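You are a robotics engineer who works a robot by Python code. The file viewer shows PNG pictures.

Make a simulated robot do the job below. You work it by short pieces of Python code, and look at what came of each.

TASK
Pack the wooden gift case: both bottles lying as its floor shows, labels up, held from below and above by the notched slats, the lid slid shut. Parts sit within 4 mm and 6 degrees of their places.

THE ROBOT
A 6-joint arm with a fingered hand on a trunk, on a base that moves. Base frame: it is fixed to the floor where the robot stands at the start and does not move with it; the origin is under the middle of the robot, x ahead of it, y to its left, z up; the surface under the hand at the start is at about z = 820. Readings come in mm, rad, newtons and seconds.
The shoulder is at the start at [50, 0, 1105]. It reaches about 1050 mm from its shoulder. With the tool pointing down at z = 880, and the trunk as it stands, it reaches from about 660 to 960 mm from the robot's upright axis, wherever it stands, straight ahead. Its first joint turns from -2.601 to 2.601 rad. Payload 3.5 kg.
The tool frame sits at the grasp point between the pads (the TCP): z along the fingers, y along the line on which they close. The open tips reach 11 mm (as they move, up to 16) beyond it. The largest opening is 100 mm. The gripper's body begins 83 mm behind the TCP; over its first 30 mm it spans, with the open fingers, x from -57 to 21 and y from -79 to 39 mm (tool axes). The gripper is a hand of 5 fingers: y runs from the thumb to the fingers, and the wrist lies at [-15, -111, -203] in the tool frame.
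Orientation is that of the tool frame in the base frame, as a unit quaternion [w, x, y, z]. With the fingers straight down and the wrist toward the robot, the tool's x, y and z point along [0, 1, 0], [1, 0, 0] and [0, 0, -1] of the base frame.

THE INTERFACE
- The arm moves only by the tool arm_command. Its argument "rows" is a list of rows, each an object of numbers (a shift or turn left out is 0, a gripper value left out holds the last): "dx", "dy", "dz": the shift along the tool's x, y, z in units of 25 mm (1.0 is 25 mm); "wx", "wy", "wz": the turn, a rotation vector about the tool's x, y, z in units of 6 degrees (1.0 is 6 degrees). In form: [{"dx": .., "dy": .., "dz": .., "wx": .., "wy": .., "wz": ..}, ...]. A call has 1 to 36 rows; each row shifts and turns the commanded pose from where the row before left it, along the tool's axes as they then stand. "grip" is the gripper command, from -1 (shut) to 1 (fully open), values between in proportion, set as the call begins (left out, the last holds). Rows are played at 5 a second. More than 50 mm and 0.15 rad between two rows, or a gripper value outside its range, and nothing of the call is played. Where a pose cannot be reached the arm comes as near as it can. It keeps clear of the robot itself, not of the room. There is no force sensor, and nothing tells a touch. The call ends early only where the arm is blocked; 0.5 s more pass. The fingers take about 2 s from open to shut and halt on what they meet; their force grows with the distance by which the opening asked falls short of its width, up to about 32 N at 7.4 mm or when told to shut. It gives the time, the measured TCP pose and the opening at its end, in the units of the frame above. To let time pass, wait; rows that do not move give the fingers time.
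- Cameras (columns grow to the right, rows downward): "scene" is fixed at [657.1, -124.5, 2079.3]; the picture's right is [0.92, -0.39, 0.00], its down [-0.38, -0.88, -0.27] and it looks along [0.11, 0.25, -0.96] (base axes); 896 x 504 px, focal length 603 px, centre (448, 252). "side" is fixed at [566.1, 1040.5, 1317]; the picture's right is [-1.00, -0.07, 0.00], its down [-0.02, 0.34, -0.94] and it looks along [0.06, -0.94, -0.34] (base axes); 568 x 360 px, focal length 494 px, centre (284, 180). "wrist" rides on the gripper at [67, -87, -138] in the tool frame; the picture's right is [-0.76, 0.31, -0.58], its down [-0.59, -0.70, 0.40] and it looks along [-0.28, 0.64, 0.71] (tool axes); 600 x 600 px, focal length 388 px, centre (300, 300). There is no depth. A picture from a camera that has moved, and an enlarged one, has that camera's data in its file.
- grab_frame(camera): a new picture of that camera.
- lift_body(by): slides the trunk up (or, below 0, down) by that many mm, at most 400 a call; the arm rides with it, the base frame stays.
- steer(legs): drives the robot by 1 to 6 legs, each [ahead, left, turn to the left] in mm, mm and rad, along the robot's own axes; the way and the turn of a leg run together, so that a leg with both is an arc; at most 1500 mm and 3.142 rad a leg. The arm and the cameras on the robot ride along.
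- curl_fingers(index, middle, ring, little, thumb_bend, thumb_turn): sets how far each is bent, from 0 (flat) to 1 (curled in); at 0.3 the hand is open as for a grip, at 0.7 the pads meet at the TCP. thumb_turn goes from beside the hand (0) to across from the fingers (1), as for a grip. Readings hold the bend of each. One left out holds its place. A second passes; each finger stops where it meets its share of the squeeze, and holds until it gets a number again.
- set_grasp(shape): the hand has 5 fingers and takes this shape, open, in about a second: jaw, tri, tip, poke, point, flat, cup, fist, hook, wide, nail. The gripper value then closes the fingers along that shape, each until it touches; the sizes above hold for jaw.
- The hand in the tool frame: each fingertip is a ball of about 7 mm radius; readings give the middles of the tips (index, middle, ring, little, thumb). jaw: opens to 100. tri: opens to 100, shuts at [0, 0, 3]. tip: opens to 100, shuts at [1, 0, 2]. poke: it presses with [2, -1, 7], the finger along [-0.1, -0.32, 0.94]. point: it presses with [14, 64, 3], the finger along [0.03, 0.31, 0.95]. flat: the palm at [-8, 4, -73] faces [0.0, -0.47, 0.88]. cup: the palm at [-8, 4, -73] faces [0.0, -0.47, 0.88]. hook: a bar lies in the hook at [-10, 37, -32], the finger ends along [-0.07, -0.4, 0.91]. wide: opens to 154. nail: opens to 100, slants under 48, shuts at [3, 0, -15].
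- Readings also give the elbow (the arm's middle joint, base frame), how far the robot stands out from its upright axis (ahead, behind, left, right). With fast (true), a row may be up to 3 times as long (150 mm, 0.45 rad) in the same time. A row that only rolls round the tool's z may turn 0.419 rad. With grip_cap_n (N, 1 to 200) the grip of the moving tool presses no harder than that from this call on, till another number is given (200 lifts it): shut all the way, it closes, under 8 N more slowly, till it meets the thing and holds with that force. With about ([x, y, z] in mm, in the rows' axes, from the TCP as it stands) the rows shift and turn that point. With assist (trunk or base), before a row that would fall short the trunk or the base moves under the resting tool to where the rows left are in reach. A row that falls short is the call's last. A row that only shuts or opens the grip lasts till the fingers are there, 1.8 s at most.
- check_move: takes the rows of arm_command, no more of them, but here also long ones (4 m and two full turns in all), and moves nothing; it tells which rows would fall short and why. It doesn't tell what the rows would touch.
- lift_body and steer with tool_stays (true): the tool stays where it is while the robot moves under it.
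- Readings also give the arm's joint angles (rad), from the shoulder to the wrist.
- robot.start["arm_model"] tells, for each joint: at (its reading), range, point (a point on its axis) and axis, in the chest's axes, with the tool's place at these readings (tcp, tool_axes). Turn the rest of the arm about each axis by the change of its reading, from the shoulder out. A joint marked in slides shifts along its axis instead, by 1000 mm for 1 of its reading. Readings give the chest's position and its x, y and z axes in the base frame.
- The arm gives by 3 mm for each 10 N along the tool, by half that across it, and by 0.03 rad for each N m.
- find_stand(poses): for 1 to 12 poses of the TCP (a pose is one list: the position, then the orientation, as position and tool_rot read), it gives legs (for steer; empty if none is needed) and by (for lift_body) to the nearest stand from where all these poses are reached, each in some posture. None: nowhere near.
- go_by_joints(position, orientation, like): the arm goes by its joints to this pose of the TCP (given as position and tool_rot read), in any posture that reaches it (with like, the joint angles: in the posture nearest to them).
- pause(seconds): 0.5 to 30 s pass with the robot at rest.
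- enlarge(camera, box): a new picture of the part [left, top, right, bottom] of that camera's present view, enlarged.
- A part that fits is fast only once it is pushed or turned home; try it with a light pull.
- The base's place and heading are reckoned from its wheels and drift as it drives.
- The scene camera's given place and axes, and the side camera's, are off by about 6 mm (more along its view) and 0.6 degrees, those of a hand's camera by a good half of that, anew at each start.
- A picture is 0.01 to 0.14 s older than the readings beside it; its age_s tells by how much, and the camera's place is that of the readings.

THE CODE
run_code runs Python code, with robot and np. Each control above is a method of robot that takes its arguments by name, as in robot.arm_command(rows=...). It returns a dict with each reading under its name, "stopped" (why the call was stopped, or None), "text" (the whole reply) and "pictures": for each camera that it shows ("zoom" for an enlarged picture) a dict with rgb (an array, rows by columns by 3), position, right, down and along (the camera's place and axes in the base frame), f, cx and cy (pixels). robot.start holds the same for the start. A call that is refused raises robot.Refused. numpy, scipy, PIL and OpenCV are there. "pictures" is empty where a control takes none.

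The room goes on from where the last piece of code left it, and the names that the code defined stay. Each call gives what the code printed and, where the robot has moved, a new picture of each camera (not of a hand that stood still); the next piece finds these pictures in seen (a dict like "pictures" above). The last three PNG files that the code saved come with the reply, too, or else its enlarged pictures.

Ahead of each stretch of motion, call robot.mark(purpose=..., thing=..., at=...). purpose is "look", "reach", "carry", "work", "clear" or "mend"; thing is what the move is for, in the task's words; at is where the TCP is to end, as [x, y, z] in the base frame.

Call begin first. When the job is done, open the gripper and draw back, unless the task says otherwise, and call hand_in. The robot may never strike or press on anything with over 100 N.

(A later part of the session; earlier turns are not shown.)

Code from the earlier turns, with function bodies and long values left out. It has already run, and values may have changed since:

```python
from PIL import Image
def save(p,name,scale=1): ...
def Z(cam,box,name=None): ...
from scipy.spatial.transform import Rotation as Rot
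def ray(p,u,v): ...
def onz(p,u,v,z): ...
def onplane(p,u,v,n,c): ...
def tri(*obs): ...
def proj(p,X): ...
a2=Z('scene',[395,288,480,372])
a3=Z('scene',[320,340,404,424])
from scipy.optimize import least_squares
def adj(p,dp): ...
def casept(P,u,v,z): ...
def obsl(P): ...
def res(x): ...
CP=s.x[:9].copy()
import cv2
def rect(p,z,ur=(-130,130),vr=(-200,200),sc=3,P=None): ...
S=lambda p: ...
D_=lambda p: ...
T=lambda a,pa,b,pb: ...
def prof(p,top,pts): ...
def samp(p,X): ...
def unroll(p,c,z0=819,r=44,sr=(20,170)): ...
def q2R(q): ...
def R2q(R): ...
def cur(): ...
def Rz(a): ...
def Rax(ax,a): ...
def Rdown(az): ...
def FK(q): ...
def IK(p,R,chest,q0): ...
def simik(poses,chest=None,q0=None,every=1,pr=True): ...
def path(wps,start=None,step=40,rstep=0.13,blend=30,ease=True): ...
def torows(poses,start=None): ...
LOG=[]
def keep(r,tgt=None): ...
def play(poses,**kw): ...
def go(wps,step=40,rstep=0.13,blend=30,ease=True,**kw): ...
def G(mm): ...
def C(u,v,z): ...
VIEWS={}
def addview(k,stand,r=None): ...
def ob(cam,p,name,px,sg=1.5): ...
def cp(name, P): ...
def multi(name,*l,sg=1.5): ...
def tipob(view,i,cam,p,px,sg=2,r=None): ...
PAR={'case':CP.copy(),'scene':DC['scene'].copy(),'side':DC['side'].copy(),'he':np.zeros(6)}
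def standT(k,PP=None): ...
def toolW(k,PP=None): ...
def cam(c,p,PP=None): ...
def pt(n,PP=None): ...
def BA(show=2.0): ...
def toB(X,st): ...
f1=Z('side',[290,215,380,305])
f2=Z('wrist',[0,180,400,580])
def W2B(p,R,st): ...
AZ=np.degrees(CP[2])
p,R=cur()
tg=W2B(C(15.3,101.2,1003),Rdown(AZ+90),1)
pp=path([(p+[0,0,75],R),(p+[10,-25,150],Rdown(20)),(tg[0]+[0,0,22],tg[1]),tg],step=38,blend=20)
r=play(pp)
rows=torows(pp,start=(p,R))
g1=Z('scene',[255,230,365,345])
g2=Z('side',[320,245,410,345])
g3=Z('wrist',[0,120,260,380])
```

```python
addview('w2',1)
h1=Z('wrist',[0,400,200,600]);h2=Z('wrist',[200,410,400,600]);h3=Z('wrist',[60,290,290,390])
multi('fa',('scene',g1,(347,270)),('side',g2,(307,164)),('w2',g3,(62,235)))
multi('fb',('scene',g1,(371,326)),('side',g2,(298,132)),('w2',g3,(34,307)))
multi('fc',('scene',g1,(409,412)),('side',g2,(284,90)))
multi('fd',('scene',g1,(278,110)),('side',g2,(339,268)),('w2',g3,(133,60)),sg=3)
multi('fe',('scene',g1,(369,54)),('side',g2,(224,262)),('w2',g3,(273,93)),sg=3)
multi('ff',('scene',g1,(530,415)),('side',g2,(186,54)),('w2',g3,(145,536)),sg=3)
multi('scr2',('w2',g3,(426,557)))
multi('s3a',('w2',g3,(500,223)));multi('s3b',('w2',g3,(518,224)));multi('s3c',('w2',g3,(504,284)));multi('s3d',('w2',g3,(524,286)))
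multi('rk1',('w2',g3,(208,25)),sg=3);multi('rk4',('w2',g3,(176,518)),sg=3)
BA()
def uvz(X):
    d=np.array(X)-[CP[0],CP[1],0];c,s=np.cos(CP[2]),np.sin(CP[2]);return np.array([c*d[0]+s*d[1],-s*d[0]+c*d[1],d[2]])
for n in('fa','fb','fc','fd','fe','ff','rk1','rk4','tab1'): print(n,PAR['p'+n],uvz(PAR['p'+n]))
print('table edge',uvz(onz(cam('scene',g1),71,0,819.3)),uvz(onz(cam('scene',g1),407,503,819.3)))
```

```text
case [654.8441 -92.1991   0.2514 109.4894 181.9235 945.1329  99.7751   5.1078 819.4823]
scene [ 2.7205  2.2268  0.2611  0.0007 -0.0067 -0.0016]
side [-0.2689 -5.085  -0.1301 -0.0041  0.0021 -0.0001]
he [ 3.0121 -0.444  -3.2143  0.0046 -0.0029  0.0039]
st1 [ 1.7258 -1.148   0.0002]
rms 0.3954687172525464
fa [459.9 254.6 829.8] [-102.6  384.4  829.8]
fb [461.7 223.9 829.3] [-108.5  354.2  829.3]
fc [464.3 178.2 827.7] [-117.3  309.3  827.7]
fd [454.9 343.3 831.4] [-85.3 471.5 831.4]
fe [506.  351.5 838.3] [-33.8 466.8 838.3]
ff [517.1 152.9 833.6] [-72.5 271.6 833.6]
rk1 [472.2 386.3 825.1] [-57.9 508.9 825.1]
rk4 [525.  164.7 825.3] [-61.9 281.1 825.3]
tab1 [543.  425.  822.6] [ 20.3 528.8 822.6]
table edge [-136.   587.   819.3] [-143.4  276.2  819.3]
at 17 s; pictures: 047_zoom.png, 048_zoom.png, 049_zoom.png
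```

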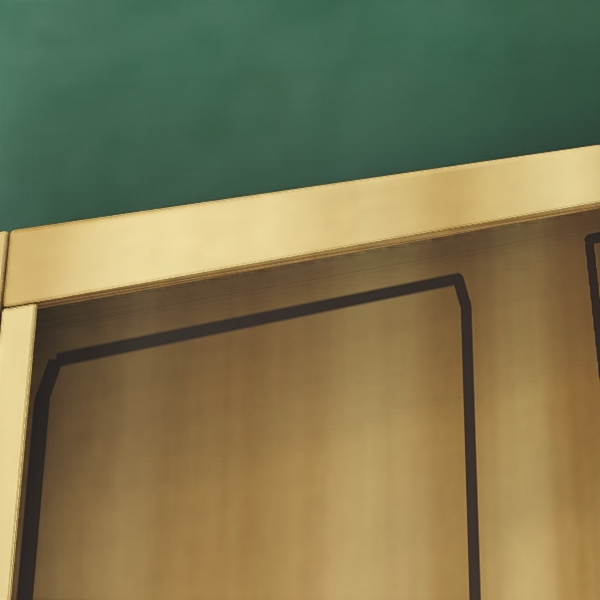

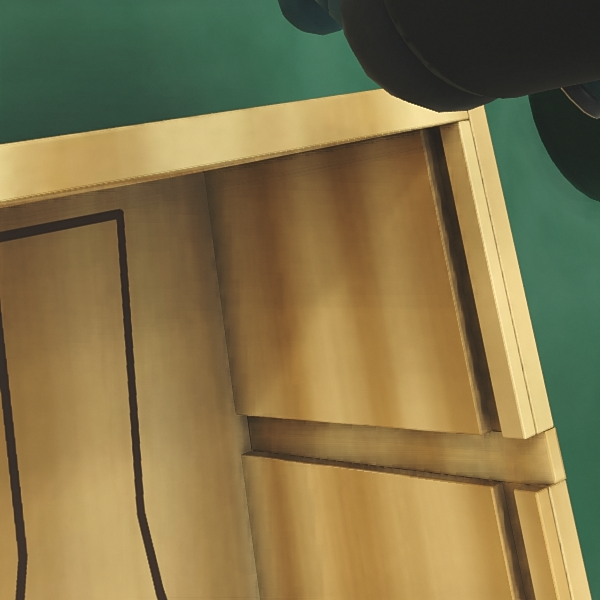

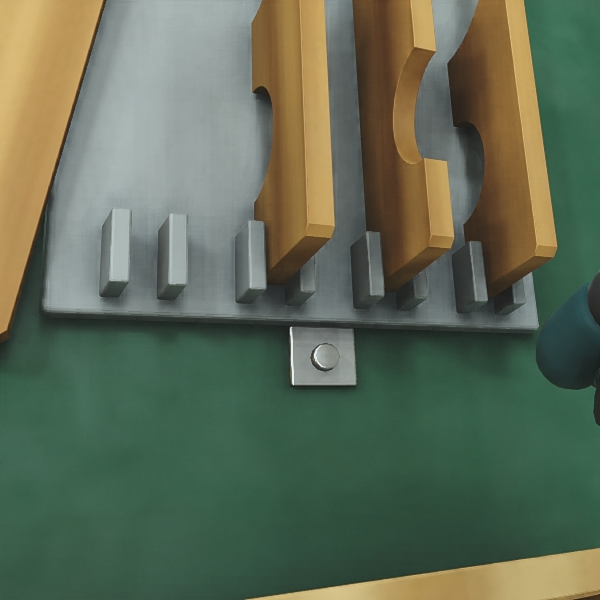

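```python
rg=LOG[4];print(rg['time'],rg['position'],rg['finger_gap'])
addview('w1b',1,rg);PAR['nw1b']=np.zeros(6)
cw=cam('w1b',f2);cs=cam('side',f1)
for n in('s1a','s1b','s1c','s1d','s3a','s3b'): print(n,proj(cw,PAR['p'+n]),proj(cs,PAR['p'+n]))
pw,Rw=toolW('w1b')
for n in('s1a','s1b','s1c','s1d'): print(n,'in tool',Rw.T@(PAR['p'+n]-pw))
X,e=tri((cw,405,269),(cs,301,235));print(Rw.T@(X-pw),e)
X,e=tri((cw,417,243),(cs,283,237));print(Rw.T@(X-pw),e)
Image.fromarray(np.array(f1['rgb']).astype('uint8')).crop((180,130,380,330)).resize((900,900),Image.BICUBIC).save('a.png')
Image.fromarray(np.array(f2['rgb']).astype('uint8')).crop((360,180,560,380)).resize((900,900),Image.BICUBIC).save('b.png')
```

```text
8.5 [525.4, 270.1, 870.8] 7.0
s1a [403.9 268.4] [304.7 237.3]
s1b [414.3 244.3] [285.5 238.7]
s1c [485.7 325.4] [286.1 201.3]
s1d [492.5 303.8] [268.4 203.2]
s3a [483.7  88.5] [112.4 254. ]
s3b [489.5  74.4] [ 93.1 255.3]
s1a in tool [17.5 -4.2 -7.7]
s1b in tool [17.6  4.3 -7.8]
s1c in tool [-13.5  -4.2  -7.9]
s1d in tool [-13.9   3.8  -7.3]
[16.5 -3.5 -7.7] [0.8, 0.8]
[17.1  5.1 -8.3] [0.2, 0.2]
at 17 s; pictures: a.png, b.png
```

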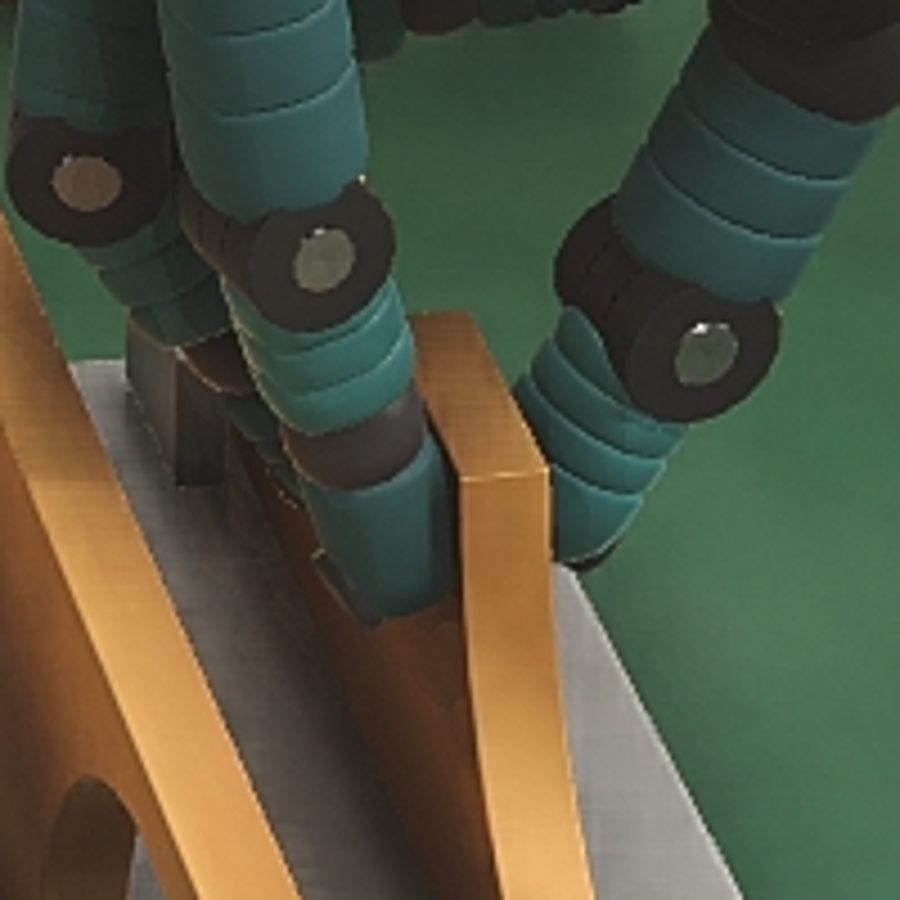

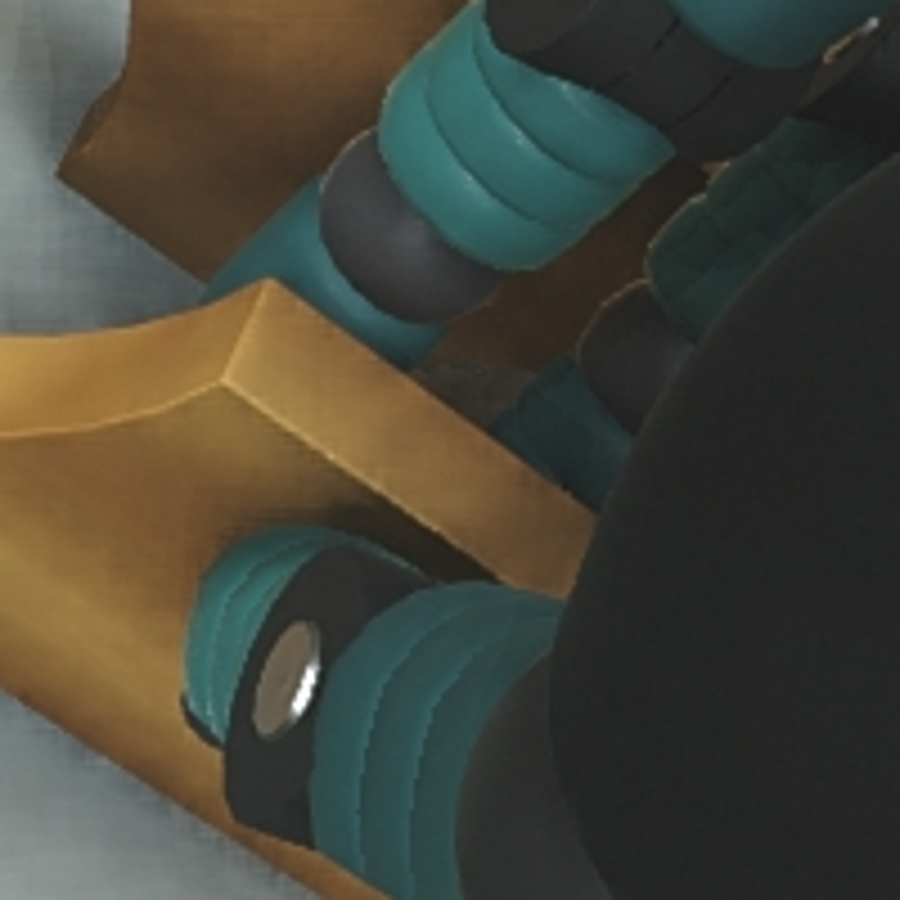

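```python
def chk(poses,start=None):
    rows=torows(poses,start)
    if len(rows)>36:
        k=int(np.ceil(len(poses)/36));poses=poses[k-1::k][:35]+[poses[-1]];rows=torows(poses,start)
    t=robot.check_move(rows=rows);print('check:',t['text'][:600]);return t
AZ=np.degrees(CP[2])
m3=np.mean([PAR['ps3'+c] for c in 'abcd'],0);print(m3)
d=(PAR['ps3a']+PAR['ps3b']-PAR['ps3c']-PAR['ps3d']);print(np.degrees(np.arctan2(d[1],d[0])))
d=PAR['prk1']-PAR['prk4'];print(np.degrees(np.arctan2(d[1],d[0])))
hov=W2B(m3+[0,0,35],Rdown(12.9-90),1)
p,R=cur()
pp=path([((p+hov[0])/2+[0,0,20],Rdown(-5)),(hov[0]+[0,0,30],hov[1]),hov],step=42,rstep=0.14,blend=15)
print(len(pp));t=chk(pp+path([(hov[0]-[0,0,40],hov[1]),(hov[0]+[0,0,100],hov[1]),W2B(C(13,100,1005),Rdown(AZ),1),W2B(C(13,100,875),Rdown(AZ),1)],start=hov,step=100,rstep=.3,blend=0,ease=False))
```

```text
[608.1 290.1 878.3]
102.70138146623131
103.40329762796348
21
check: every row is in reach
fingertips at the last pose, as now bent (base frame): [[642.0, 19.0, 873.0], [638.0, -1.0, 875.0], [628.0, -17.0, 925.0], [632.0, -25.0, 932.0], [649.0, 12.0, 876.0]]
at 17 s; pictures: scene, wrist, side
```

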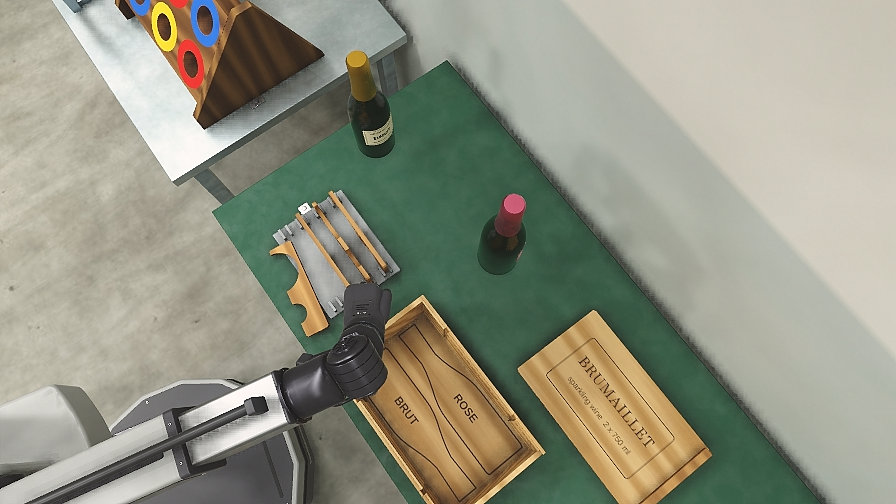

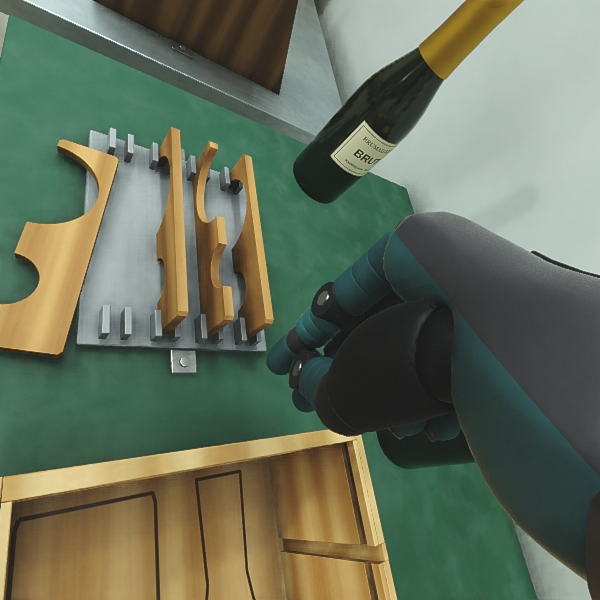

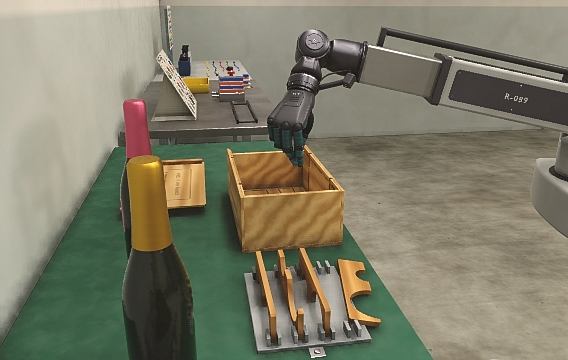

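```python
robot.mark(purpose='reach',thing='second lower slat',at=(hov[0]-[0,0,35]).tolist())
r=keep(robot.set_grasp(shape='tip'));print(r['fingertips'])
p,R=cur()
pp=path([((p+hov[0])/2+[0,0,20],Rdown(-5)),(hov[0]+[0,0,30],hov[1]),hov],step=42,rstep=0.14,blend=15)
r=play(pp,grip=G(46));print(r['fingertips'],r['bend'])
addview('w3',1)
print(robot.check_move(rows=[{}])['text'])
p,R=cur();print(np.array(r['fingertips'])@R.T+p)
i1=Z('wrist',[150,200,450,500]);i2=Z('side',[255,200,345,290])
```

```text
t=17.8 pos [ 601.1  104.6 1024.2] gap 98.4 stopped None
  q [0.009, 1.773, 0.0, 0.133, 0.602, -1.534, -1.182] chest [-72.8, 0.8, 1104.4]
[[1.1, 54.5, 0.1], [-9.0, -13.5, -31.0], [-23.3, -16.5, -45.9], [-32.7, -16.8, -52.4], [-0.7, -52.0, 5.1]]
t=22.5 pos [607.8 293.4 913.2] gap 51.4 stopped None err [ 1.4  2.2 -0.1] roterr(deg) [0.24, -0.09, -0.15]
  q [-0.592, 1.588, 0.0, 0.232, -0.609, -1.801, 1.861] chest [-73.0, 1.9, 1105.3]
[[0.3, 29.7, 4.4], [-8.8, -11.5, -31.6], [-23.2, -16.6, -40.2], [-33.3, -15.8, -48.7], [-0.1, -31.5, 2.4]] [0.5, 0.91, 0.94, 0.96, 0.51, 1.0]
every row is in reach
fingertips at the last pose, as now bent (base frame): [[614.0, 263.0, 910.0], [596.0, 302.0, 946.0], [581.0, 304.0, 955.0], [571.0, 301.0, 963.0], [600.0, 323.0, 911.0]]
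[[614.7 264.5 908.7]
 [596.6 302.5 944.8]
 [581.4 304.3 953.4]
 [571.8 301.3 961.9]
 [600.8 324.1 910.9]]
at 22 s; pictures: scene, wrist, side, 055_zoom.png, 056_zoom.png
```

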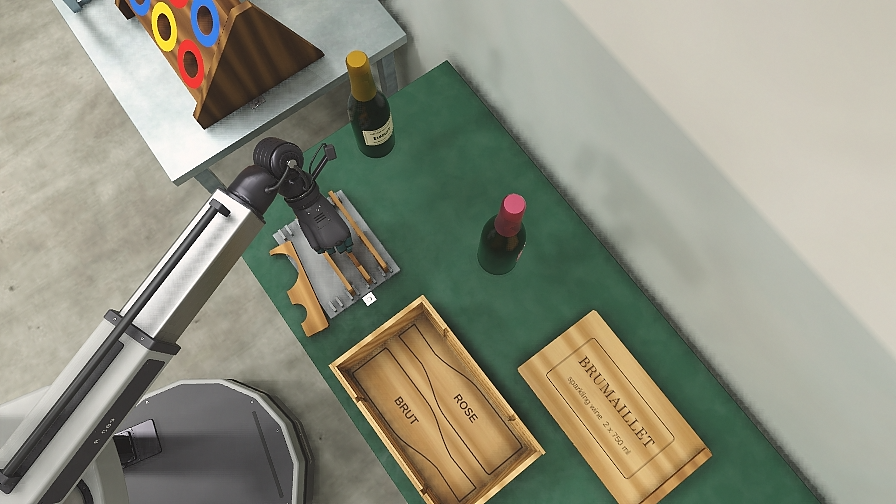

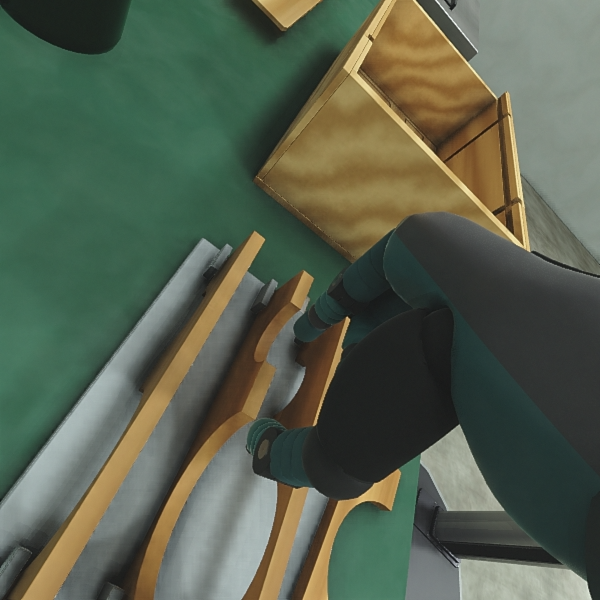

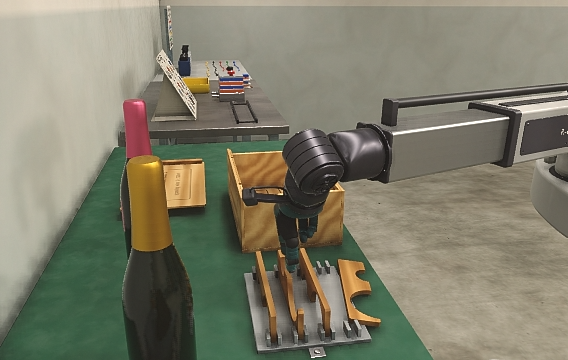

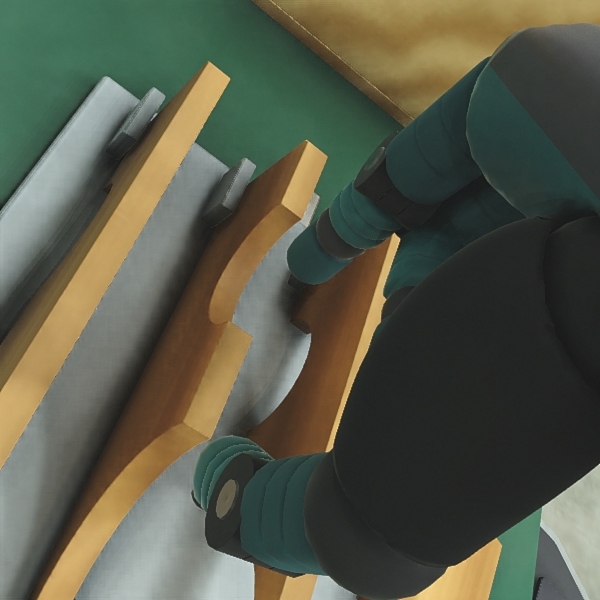

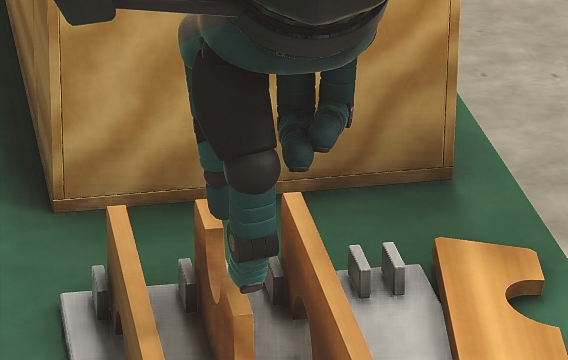

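```python
i3=Z('wrist',[240,0,440,200]);i4=Z('wrist',[400,70,590,260])
```

```text
at 22 s; pictures: 058_zoom.png, 059_zoom.png
```

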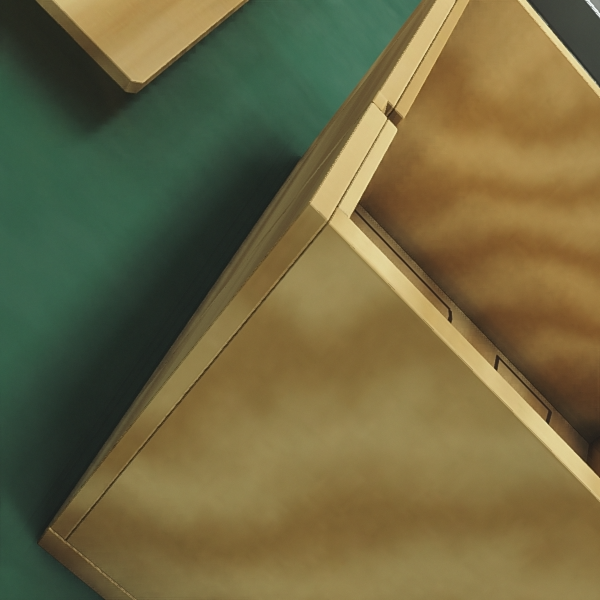

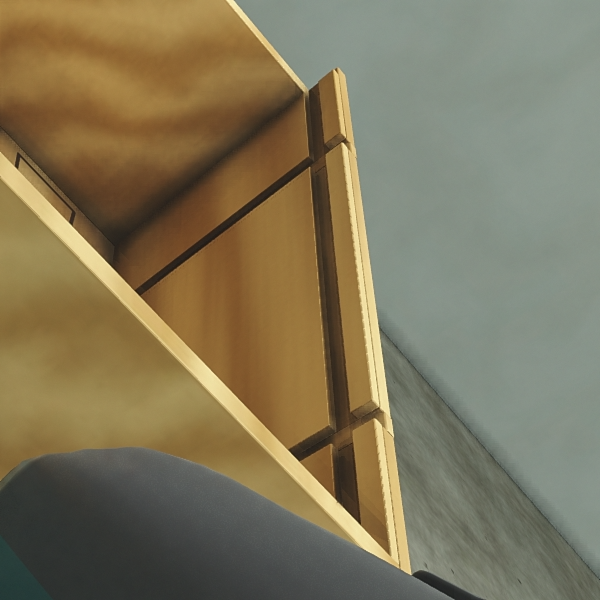

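```python
multi('s3b',('w3',i1,(184,422)));multi('s3a',('w3',i1,(209,438)));multi('s3d',('w3',i1,(228,320)));multi('s3c',('w3',i1,(251,336)))
multi('rk3',('w3',i1,(104,76)),sg=2.5)
multi('C:1:L:1:H',('w3',i3,(310,205)));multi('C:1:L:1:t',('w3',i3,(38,540)));multi('C:1:go:1:H',('w3',i3,(371,103)));multi('C:-1:L:-1:H',('w3',i4,(344,73)));multi('C:-1:go:1:H',('w3',i4,(394,436)))
multi('C:1:go:1:H',('w2',h2,(553,428)));multi('C:1:gi:1:H',('w2',h2,(566,480)))
tipob('w3',0,'w3',i1,(311,260),3)
BA()
m3=np.mean([PAR['ps3'+c] for c in 'abcd'],0)
pw,Rw=toolW('w3');print('post in tool',Rw.T@(m3-pw),'base',toB(m3,1))
print([PAR['n'+k] for k in VIEWS])
```

```text
case [654.4818 -92.4293   0.2514 109.5363 182.1141 945.339   99.8457   5.1223 820.1256]
scene [ 1.8424  1.4281  1.1535  0.0011 -0.0072 -0.002 ]
side [-0.2534 -4.4244  0.0378 -0.0043  0.0019 -0.0005]
he [ 2.9867 -1.0868 -3.5902  0.0039 -0.0032  0.0044]
st1 [ 1.3716 -0.5236  0.0002]
rms 0.4588603026113024
post in tool [-1.7  2.9 34.9] base [606.7 290.7 878.4]
[array([-0.,  0.,  0., -0.,  0.,  0.]), array([-0.2, -0. ,  0.2,  0. ,  0. , -0. ]), array([ 0.3, -0.3, -0.4, -0. , -0. , -0. ]), array([-0., -0.,  0.,  0., -0., -0.]), array([-0.1,  0.3,  0.1, -0. ,  0. ,  0. ])]
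at 22 s; pictures: none, as the robot has not moved
```

```python
def rel(d,w=(0,0,0),**kw):
    p,R=cur();return go([(p+R@np.array(d,float),R@Rot.from_rotvec(np.radians(w)).as_matrix())],**kw)
r=rel([-1.8,3.8,35.5],step=20)
r=keep(robot.arm_command(rows=[{}],grip=-1,grip_cap_n=7));print(r['fingertips'],r['bend'])
robot.mark(purpose='carry',thing='second lower slat',at=toB(C(13,100,876),1).tolist())
r=rel([0,0,-9],step=5);print(r['fingertips'])
j1=Z('wrist',[150,170,450,470]);j2=Z('side',[255,215,345,305])
```

```text
t=23.6 pos [606.3 289.4 879.3] gap 51.4 stopped None err [-0.6 -0.   1.6] roterr(deg) [0.11, 0.01, 0.11]
  q [-0.586, 1.539, 0.0, 0.227, -0.604, -1.756, 1.885] chest [-73.0, 1.9, 1105.3]
t=26.7 pos [606.6 289.4 878.3] gap 31.6 stopped None
  q [-0.588, 1.539, 0.0, 0.229, -0.604, -1.758, 1.887] chest [-73.0, 1.9, 1105.3]
[[0.4, 34.9, 4.6], [-8.4, -12.6, -33.7], [-22.9, -17.1, -42.3], [-32.5, -15.3, -51.0], [-0.7, -8.8, 2.0]] [0.47, 0.92, 0.95, 0.97, 0.68, 1.0]
t=27.6 pos [606.3 288.1 887.1] gap 30.4 stopped None err [-0.3 -1.2 -0.2] roterr(deg) [0.0, 0.0, 0.0]
  q [-0.586, 1.55, 0.0, 0.227, -0.606, -1.766, 1.878] chest [-73.0, 1.9, 1105.3]
[[0.7, 34.0, 4.2], [-9.3, -16.3, -44.2], [-22.3, -20.0, -52.8], [-32.1, -18.0, -60.7], [-0.7, -8.8, 2.0]]
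at 28 s; pictures: scene, wrist, side, 063_zoom.png, 064_zoom.png
```

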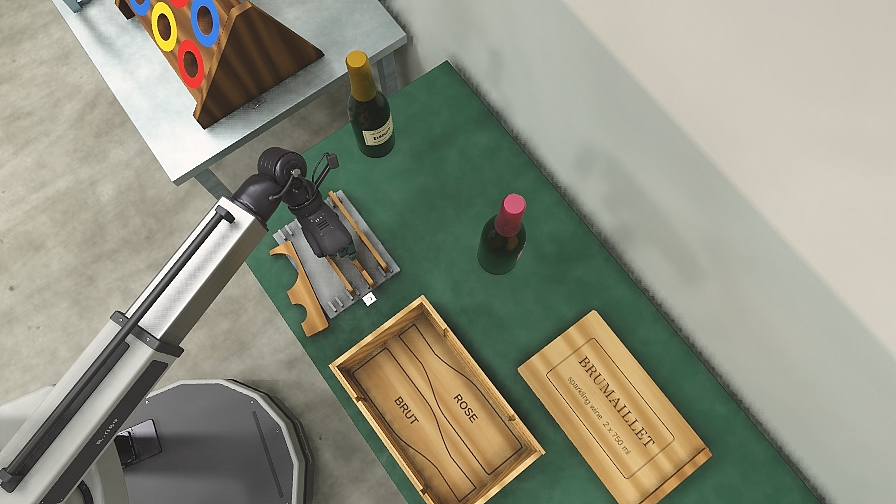

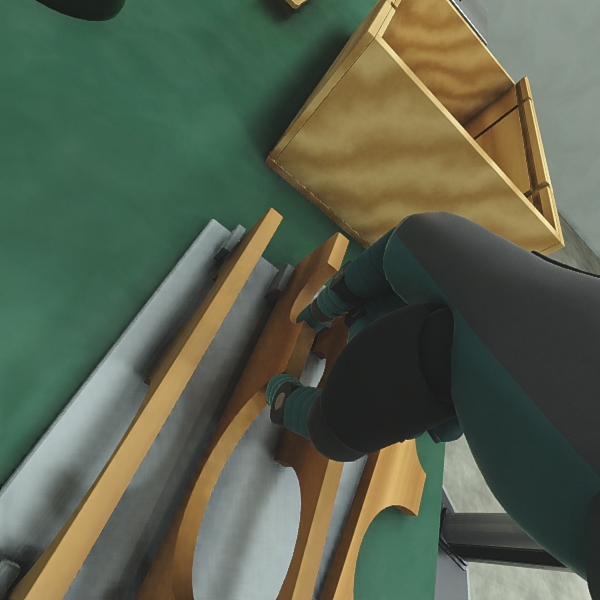

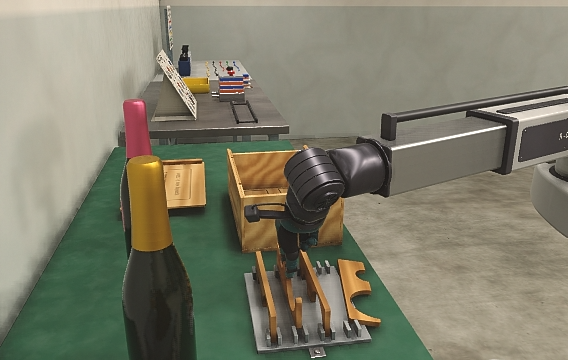

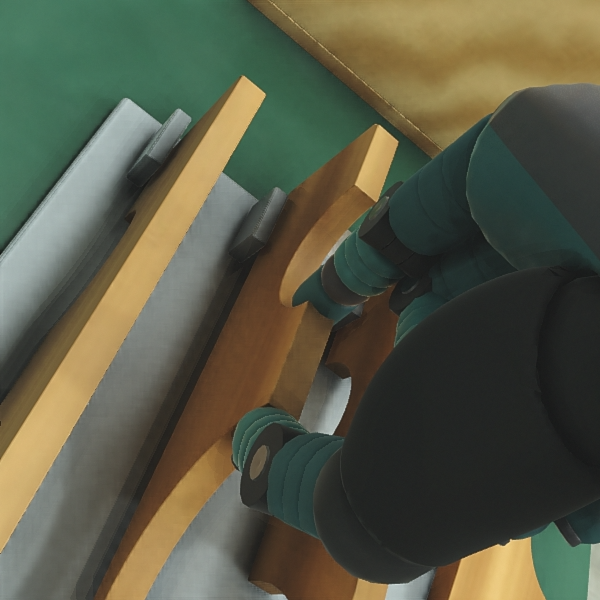

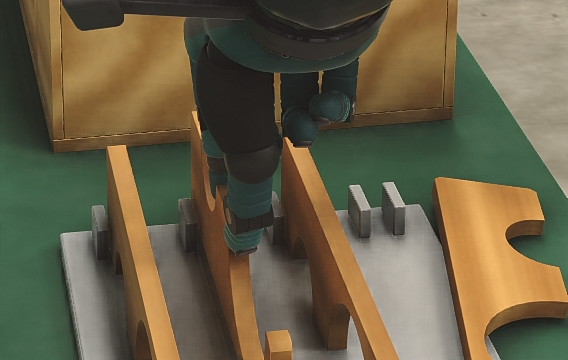

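```python
Pf=np.array([PAR['p'+n] for n in('fa','fb','fc','fd','fe','ff')]);c0=Pf.mean(0)
nrm=np.linalg.svd(Pf-c0)[2][2];nrm*=np.sign(nrm[2]);print('normal',np.round(nrm,3).tolist(),(Pf-c0)@nrm)
ex=PAR['pfe']-PAR['pff'];ex-=nrm*(ex@nrm);ex/=np.linalg.norm(ex);ez=np.cross(nrm,ex)
print(np.round(ex,3).tolist(),np.round(ez,3).tolist())
o=(PAR['pfe']+PAR['pff'])/2;o-=nrm*((o-c0)@nrm)
FAL=(o,ex,ez,nrm)
sc=5
Xs,Zs=np.meshgrid(np.arange(-115,115,1/sc),np.arange(62,-8,-1/sc))
Pw=o+Xs[...,None]*ex+Zs[...,None]*ez
ims=[samp(cam('scene',g1),Pw),samp(cam('w2',g3),Pw)]
for im in ims:
    for x in range(-110,115,10): cv2.line(im,((x+115)*sc,0),((x+115)*sc,8),(255,255,255),1);cv2.putText(im,str(x),((x+115)*sc-10,20),0,.35,(255,255,255),1)
Image.fromarray(np.vstack(ims)).save('a.png')
```

```text
normal [-0.123, -0.029, 0.992] [ 0.1  0.4 -0.2 -0.3  0.1 -0.1]
[-0.055, 0.998, 0.023] [-0.991, -0.051, -0.125]
at 28 s; pictures: a.png
```

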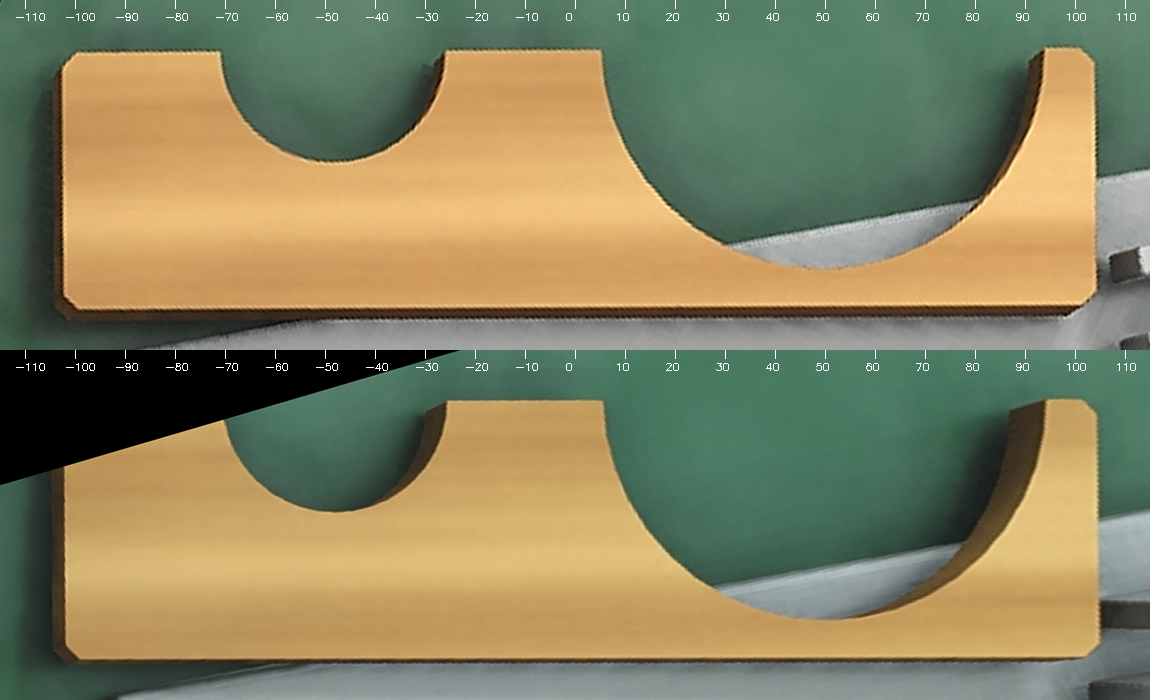

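```python
SH=51.8;ST_=4.1;SL=103.3
def fitpose(obs,p0,R0_,prior=None):
    def f(x):
        R=Rot.from_rotvec(x[3:]).as_matrix()@R0_
        r=[(proj(c,p0+x[:3]+R@np.array(X,float))-px) for c,px,X in obs]
        if prior is not None: r.append(x/np.array(prior))
        return np.concatenate(r)
    s=least_squares(f,np.zeros(6),x_scale=[1,1,1,.01,.01,.01])
    print('res',s.fun[:2*len(obs)])
    cov=np.linalg.inv(s.jac.T@s.jac)*1.5**2;sd=np.sqrt(np.diag(cov));print('sd mm',np.round(sd[:3],2).tolist(),'deg',np.round(np.degrees(sd[3:]),2).tolist())
    return p0+s.x[:3],Rot.from_rotvec(s.x[3:]).as_matrix()@R0_
def newview(k,st):
    addview(k,st);PAR['n'+k]=np.zeros(6)
newview('w4',1)
cw=cam('w4',j1);cs=cam('side',j2)
obs=[(cw,(377,124),(-100.3,-ST_,SH)),(cw,(397,141),(-100.3,ST_,SH)),(cw,(355,187),(-71.8,-ST_,SH)),(cw,(376,202),(-71.8,ST_,SH)),(cw,(307,304),(-26.7,-ST_,SH)),(cw,(332,320),(-26.7,ST_,SH)),(cw,(268,405),(4.8,-ST_,SH)),
(cs,(265,333),(93.3,-ST_,SH)),(cs,(289,331),(93.3,ST_,SH)),(cs,(191,111),(-100.3,-ST_,SH))]
sp,sR=fitpose(obs,np.array([608,290,835.]),Rz(102.9))
print(sp,Rot.from_matrix(sR).as_euler('ZYX',degrees=True))
pw,Rw=toolW('w4');print('in tool',Rw.T@(sp-pw))
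```

```text
res [ 0.7  1.2  0.1  0.6 -0.9 -2.3 -0.7 -0.2  0.8 -2.2  0.7  0.1 -1.7  1.6  2.1 -0.1 -1.1 -0.3  1.7  0.2]
sd mm [2.37, 0.89, 0.58] deg [0.62, 2.59, 0.14]
[607.3 286.5 835.3] [103.1  -0.5   0.9]
in tool [-0.7  1.3 51.7]
at 28 s; pictures: none, as the robot has not moved
```

```python
AZ=np.degrees(CP[2])
tg=W2B(C(-1.3,100.7,1007),Rdown(AZ),1)
p,R=cur()
pp=path([(p+[0,0,75],R),(p+[5,-25,140],Rdown(-70)),(tg[0]+[0,0,20],tg[1]),tg],step=28,rstep=0.11,blend=15)
print(len(pp));chk(pp)
r=play(pp);print(r['fingertips'])
newview('w5',1)
```

```text
21
check: every row is in reach
fingertips at the last pose, as now bent (base frame): [[659.0, 16.0, 1003.0], [614.0, -6.0, 1052.0], [613.0, -21.0, 1061.0], [618.0, -29.0, 1069.0], [618.0, 4.0, 1005.0]]
t=32.3 pos [ 627.     5.5 1007.6] gap 29.1 stopped None err [0.2 0.2 0.6] roterr(deg) [-0.23, -0.11, -0.26]
  q [0.066, 1.761, 0.0, 0.077, 0.202, -1.147, -0.339] chest [-72.1, -0.3, 1104.7]
[[0.6, 34.0, 4.3], [-8.2, -15.2, -49.1], [-22.5, -19.6, -55.1], [-31.9, -16.9, -62.9], [0.3, -8.9, 3.0]]
at 32 s; pictures: scene, wrist, side
```

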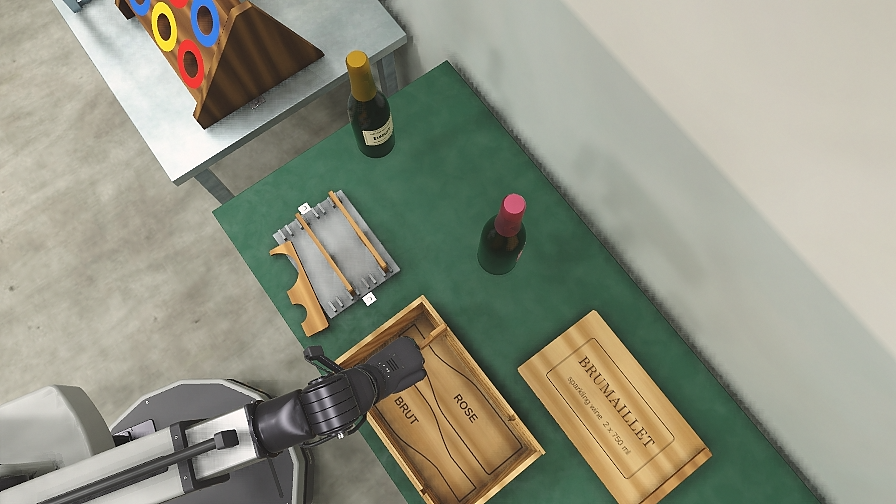

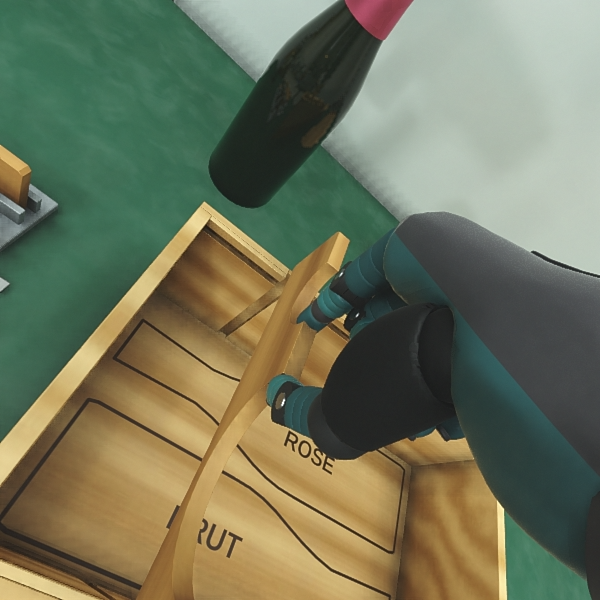

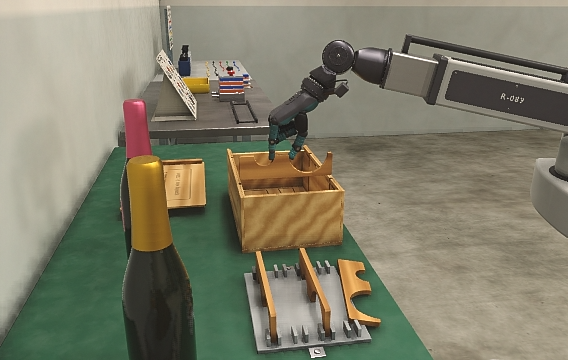

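```python
k1=Z('wrist',[190,190,370,370]);k2=Z('side',[228,135,348,200]);k3=Z('scene',[400,295,484,379])
```

```text
at 32 s; pictures: 069_zoom.png, 070_zoom.png, 071_zoom.png
```

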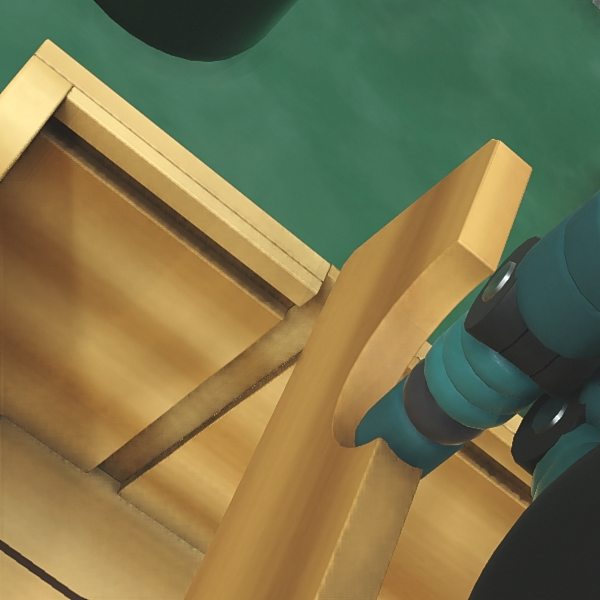

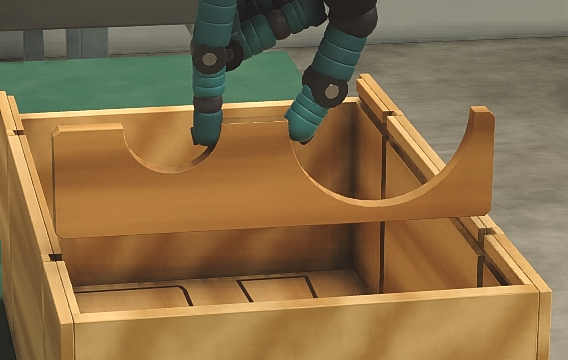

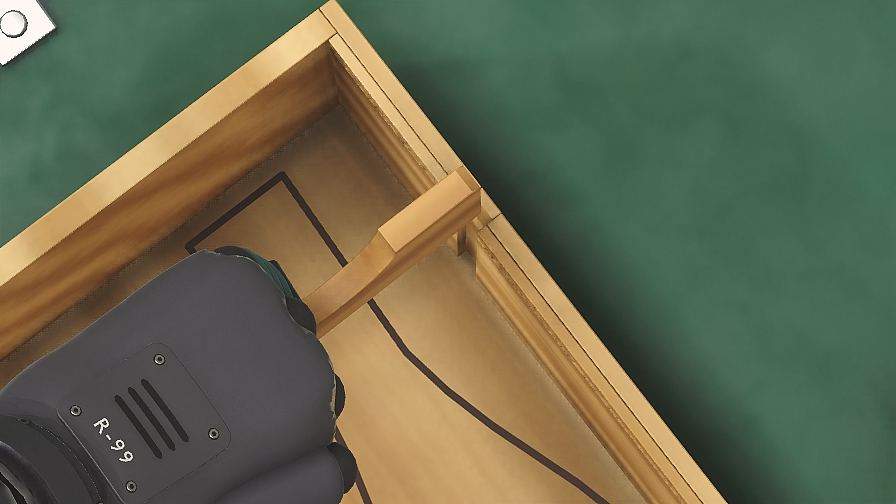

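```python
k4=Z('wrist',[0,380,260,600]);k5=Z('side',[290,140,350,200]);k6=Z('side',[225,140,285,200])
```

```text
at 32 s; pictures: 072_zoom.png, 073_zoom.png, 074_zoom.png
```

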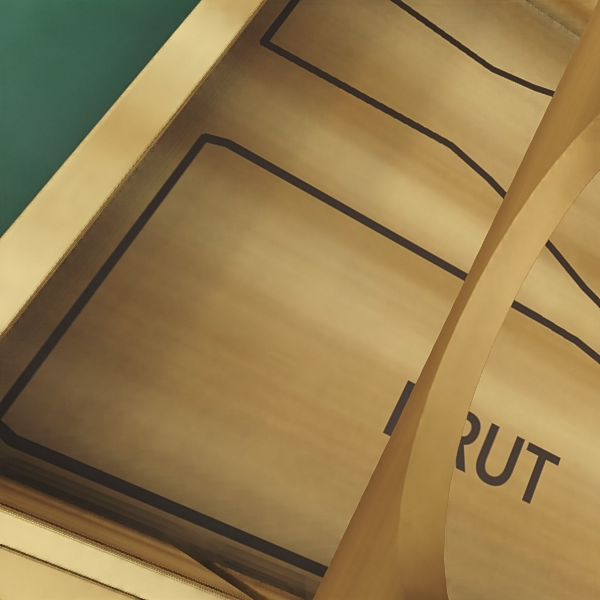

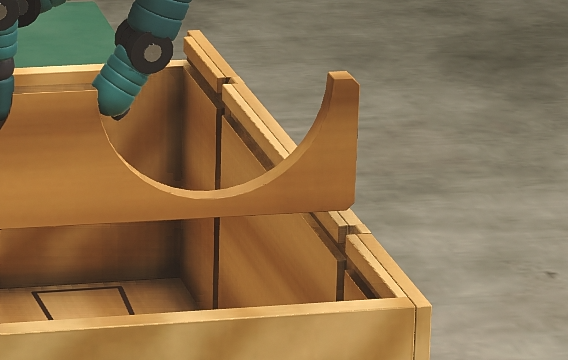

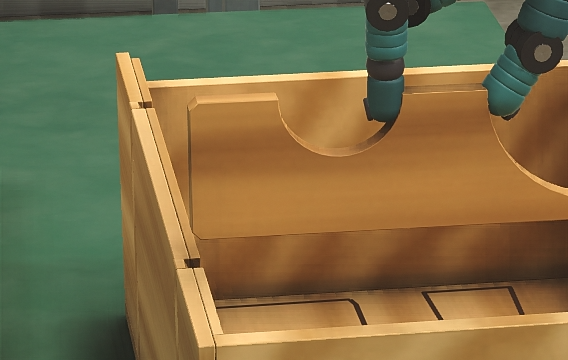

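```python
multi('C:1:L:1:H',('w5',k1,(48,39)));multi('C:1:go:1:H',('w5',k1,(331,264)))
multi('roT+',('scene',a2,(310,216)),('w2',h2,(120,213)))
multi('roT-',('scene',a2,(216,290)),('w5',k4,(264,42)))
multi('brB+',('scene',a2,(138,357)),('scene',a3,(592,46)),('w5',k4,(205,138)),('w2',h1,(459,276)))
multi('brB-',('scene',a3,(393,200)),('w5',k4,(1,425)),('w2',h1,(53,360)),sg=2.5)
BA()
def fitpose(obs,p0,R0_,lines=(),prior=None):
    def f(x):
        R=Rot.from_rotvec(x[3:]).as_matrix()@R0_;P=lambda c,X:proj(c,p0+x[:3]+R@np.array(X,float))
        r=[(P(c,X)-px) for c,px,X in obs]
        for c,px,A,B in lines:
            a,b=P(c,A),P(c,B);t=(b-a)/np.linalg.norm(b-a);d=np.array(px)-a;r.append([t[0]*d[1]-t[1]*d[0]])
        if prior is not None: r.append(x/np.array(prior))
        return np.concatenate(r)
    s=least_squares(f,np.zeros(6),x_scale=[1,1,1,.01,.01,.01])
    print('res',s.fun[:2*len(obs)+len(lines)])
    cov=np.linalg.inv(s.jac.T@s.jac)*1.5**2;sd=np.sqrt(np.diag(cov));print('sd mm',np.round(sd[:3],2).tolist(),'deg',np.round(np.degrees(sd[3:]),2).tolist())
    return p0+s.x[:3],Rot.from_rotvec(s.x[3:]).as_matrix()@R0_
def slatrep(sp,sR):
    for X in(-SL,SL): print(' end',X,'bottom uvz',np.round(uvz(sp+sR@[X,0,0]),2).tolist(),'top',np.round(uvz(sp+sR@[X,0,SH]),2).tolist())
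c1_=cam('w5',k1);c4=cam('w5',k4);c5=cam('side',k5);c6=cam('side',k6);c3_=cam('scene',k3);T_=ST_
obs=[(c1_,(497,139),(-100.3,-T_,SH)),(c1_,(531,168),(-100.3,T_,SH)),(c1_,(459,241),(-71.8,-T_,SH)),(c1_,(494,271),(-71.8,T_,SH)),(c1_,(382,437),(-26.7,-T_,SH)),(c1_,(421,471),(-26.7,T_,SH)),(c1_,(358,247),(-103.3,-T_,3)),
(c5,(333,79),(93.3,-T_,SH)),(c5,(353,79),(100.3,-T_,SH)),(c5,(349,210),(100.3,-T_,0)),(c6,(197,104),(-100.3,-T_,SH)),(c6,(279,100),(-71.8,-T_,SH)),(c6,(199,239),(-100.3,-T_,0)),
(c3_,(378,229),(-71.8,-T_,SH)),(c3_,(394,251),(-71.8,T_,SH)),(c3_,(455,171),(-100.3,-T_,SH)),(c3_,(471,192),(-100.3,T_,SH))]
bl=((-100,-T_,0),(60,-T_,0))
lines=[(c1_,(186,597))+bl,(c4,(315,598))+bl,(c4,(466,276))+bl,(c4,(390,432))+bl]
sp,sR=fitpose(obs,C(0,100,955),Rz(AZ+180),lines);slatrep(sp,sR)
pw,Rw=toolW('w5');print('in tool',Rw.T@(sp-pw))
def draw(p,c,segs,name):
    im=np.array(p['rgb']).astype('uint8').copy();im=cv2.resize(im,None,fx=1.5,fy=1.5,interpolation=cv2.INTER_CUBIC)
    for P in segs:
        q=(proj(c,np.array(P))*1.5-0.5)*16
        cv2.polylines(im,[q.astype('int32')],False,(0,255,255),1,cv2.LINE_AA,4)
    Image.fromarray(im).save(name)
def slatout(sp,sR,y,upper=False):
    a=np.linspace(0,np.pi,25)
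    P=[(-100.3,0),(100.3,0),(SL,3),(SL,SH-3),(100.3,SH)]+[(49+44.25*np.cos(t),SH-44.25*np.sin(t)) for t in a]+[(-49.25+22.5*np.cos(t),SH-22.5*np.sin(t)) for t in a]+[(-100.3,SH),(-SL,SH-3),(-SL,3),(-100.3,0)]
    return [sp+sR@[x,y,SH-z if upper else z] for x,z in P]
draw(k4,c4,[slatout(sp,sR,-T_),slatout(sp,sR,T_)],'a.png');draw(k1,c1_,[slatout(sp,sR,-T_),slatout(sp,sR,T_)],'b.png')
```

```text
big w1 T:w1:1 [-1.  -6.5]
case [654.374  -92.5333   0.252  109.5179 182.0808 945.327   99.8264   5.1515 820.146 ]
scene [ 1.8016  1.8372  0.9136  0.0007 -0.0071 -0.0013]
side [-1.0568 -4.7518 -0.1524 -0.0044  0.0019  0.0001]
he [ 2.6539 -1.1961 -3.5715  0.0042 -0.003   0.0029]
st1 [ 0.7677 -0.8567 -0.001 ]
rms 0.4833687990461253
res [ 2.4  1.6  0.2  0.3  0.6 -0.1  0.5 -1.3 -0.4  0.6  1.5 -2.9 -3.2  2.6  2.5  1.1  0.9  0.3 -1.3  2.5  1.2 -1.  -1.  -0.5  1.8  1.2  0.1 -0.5  0.9
 -0.7 -1.  -1.1 -0.1 -0.5 -1.2 -1.   0.9  2.5]
sd mm [0.16, 0.14, 0.17] deg [0.24, 0.12, 0.1]
 end -103.3 bottom uvz [103.69, 102.31, 956.33] top [103.23, 102.56, 1008.13]
 end 103.3 bottom uvz [-102.91, 102.11, 954.49] top [-103.37, 102.36, 1006.29]
in tool [ 1.7  2.1 52.2]
at 32 s; pictures: a.png, b.png
```

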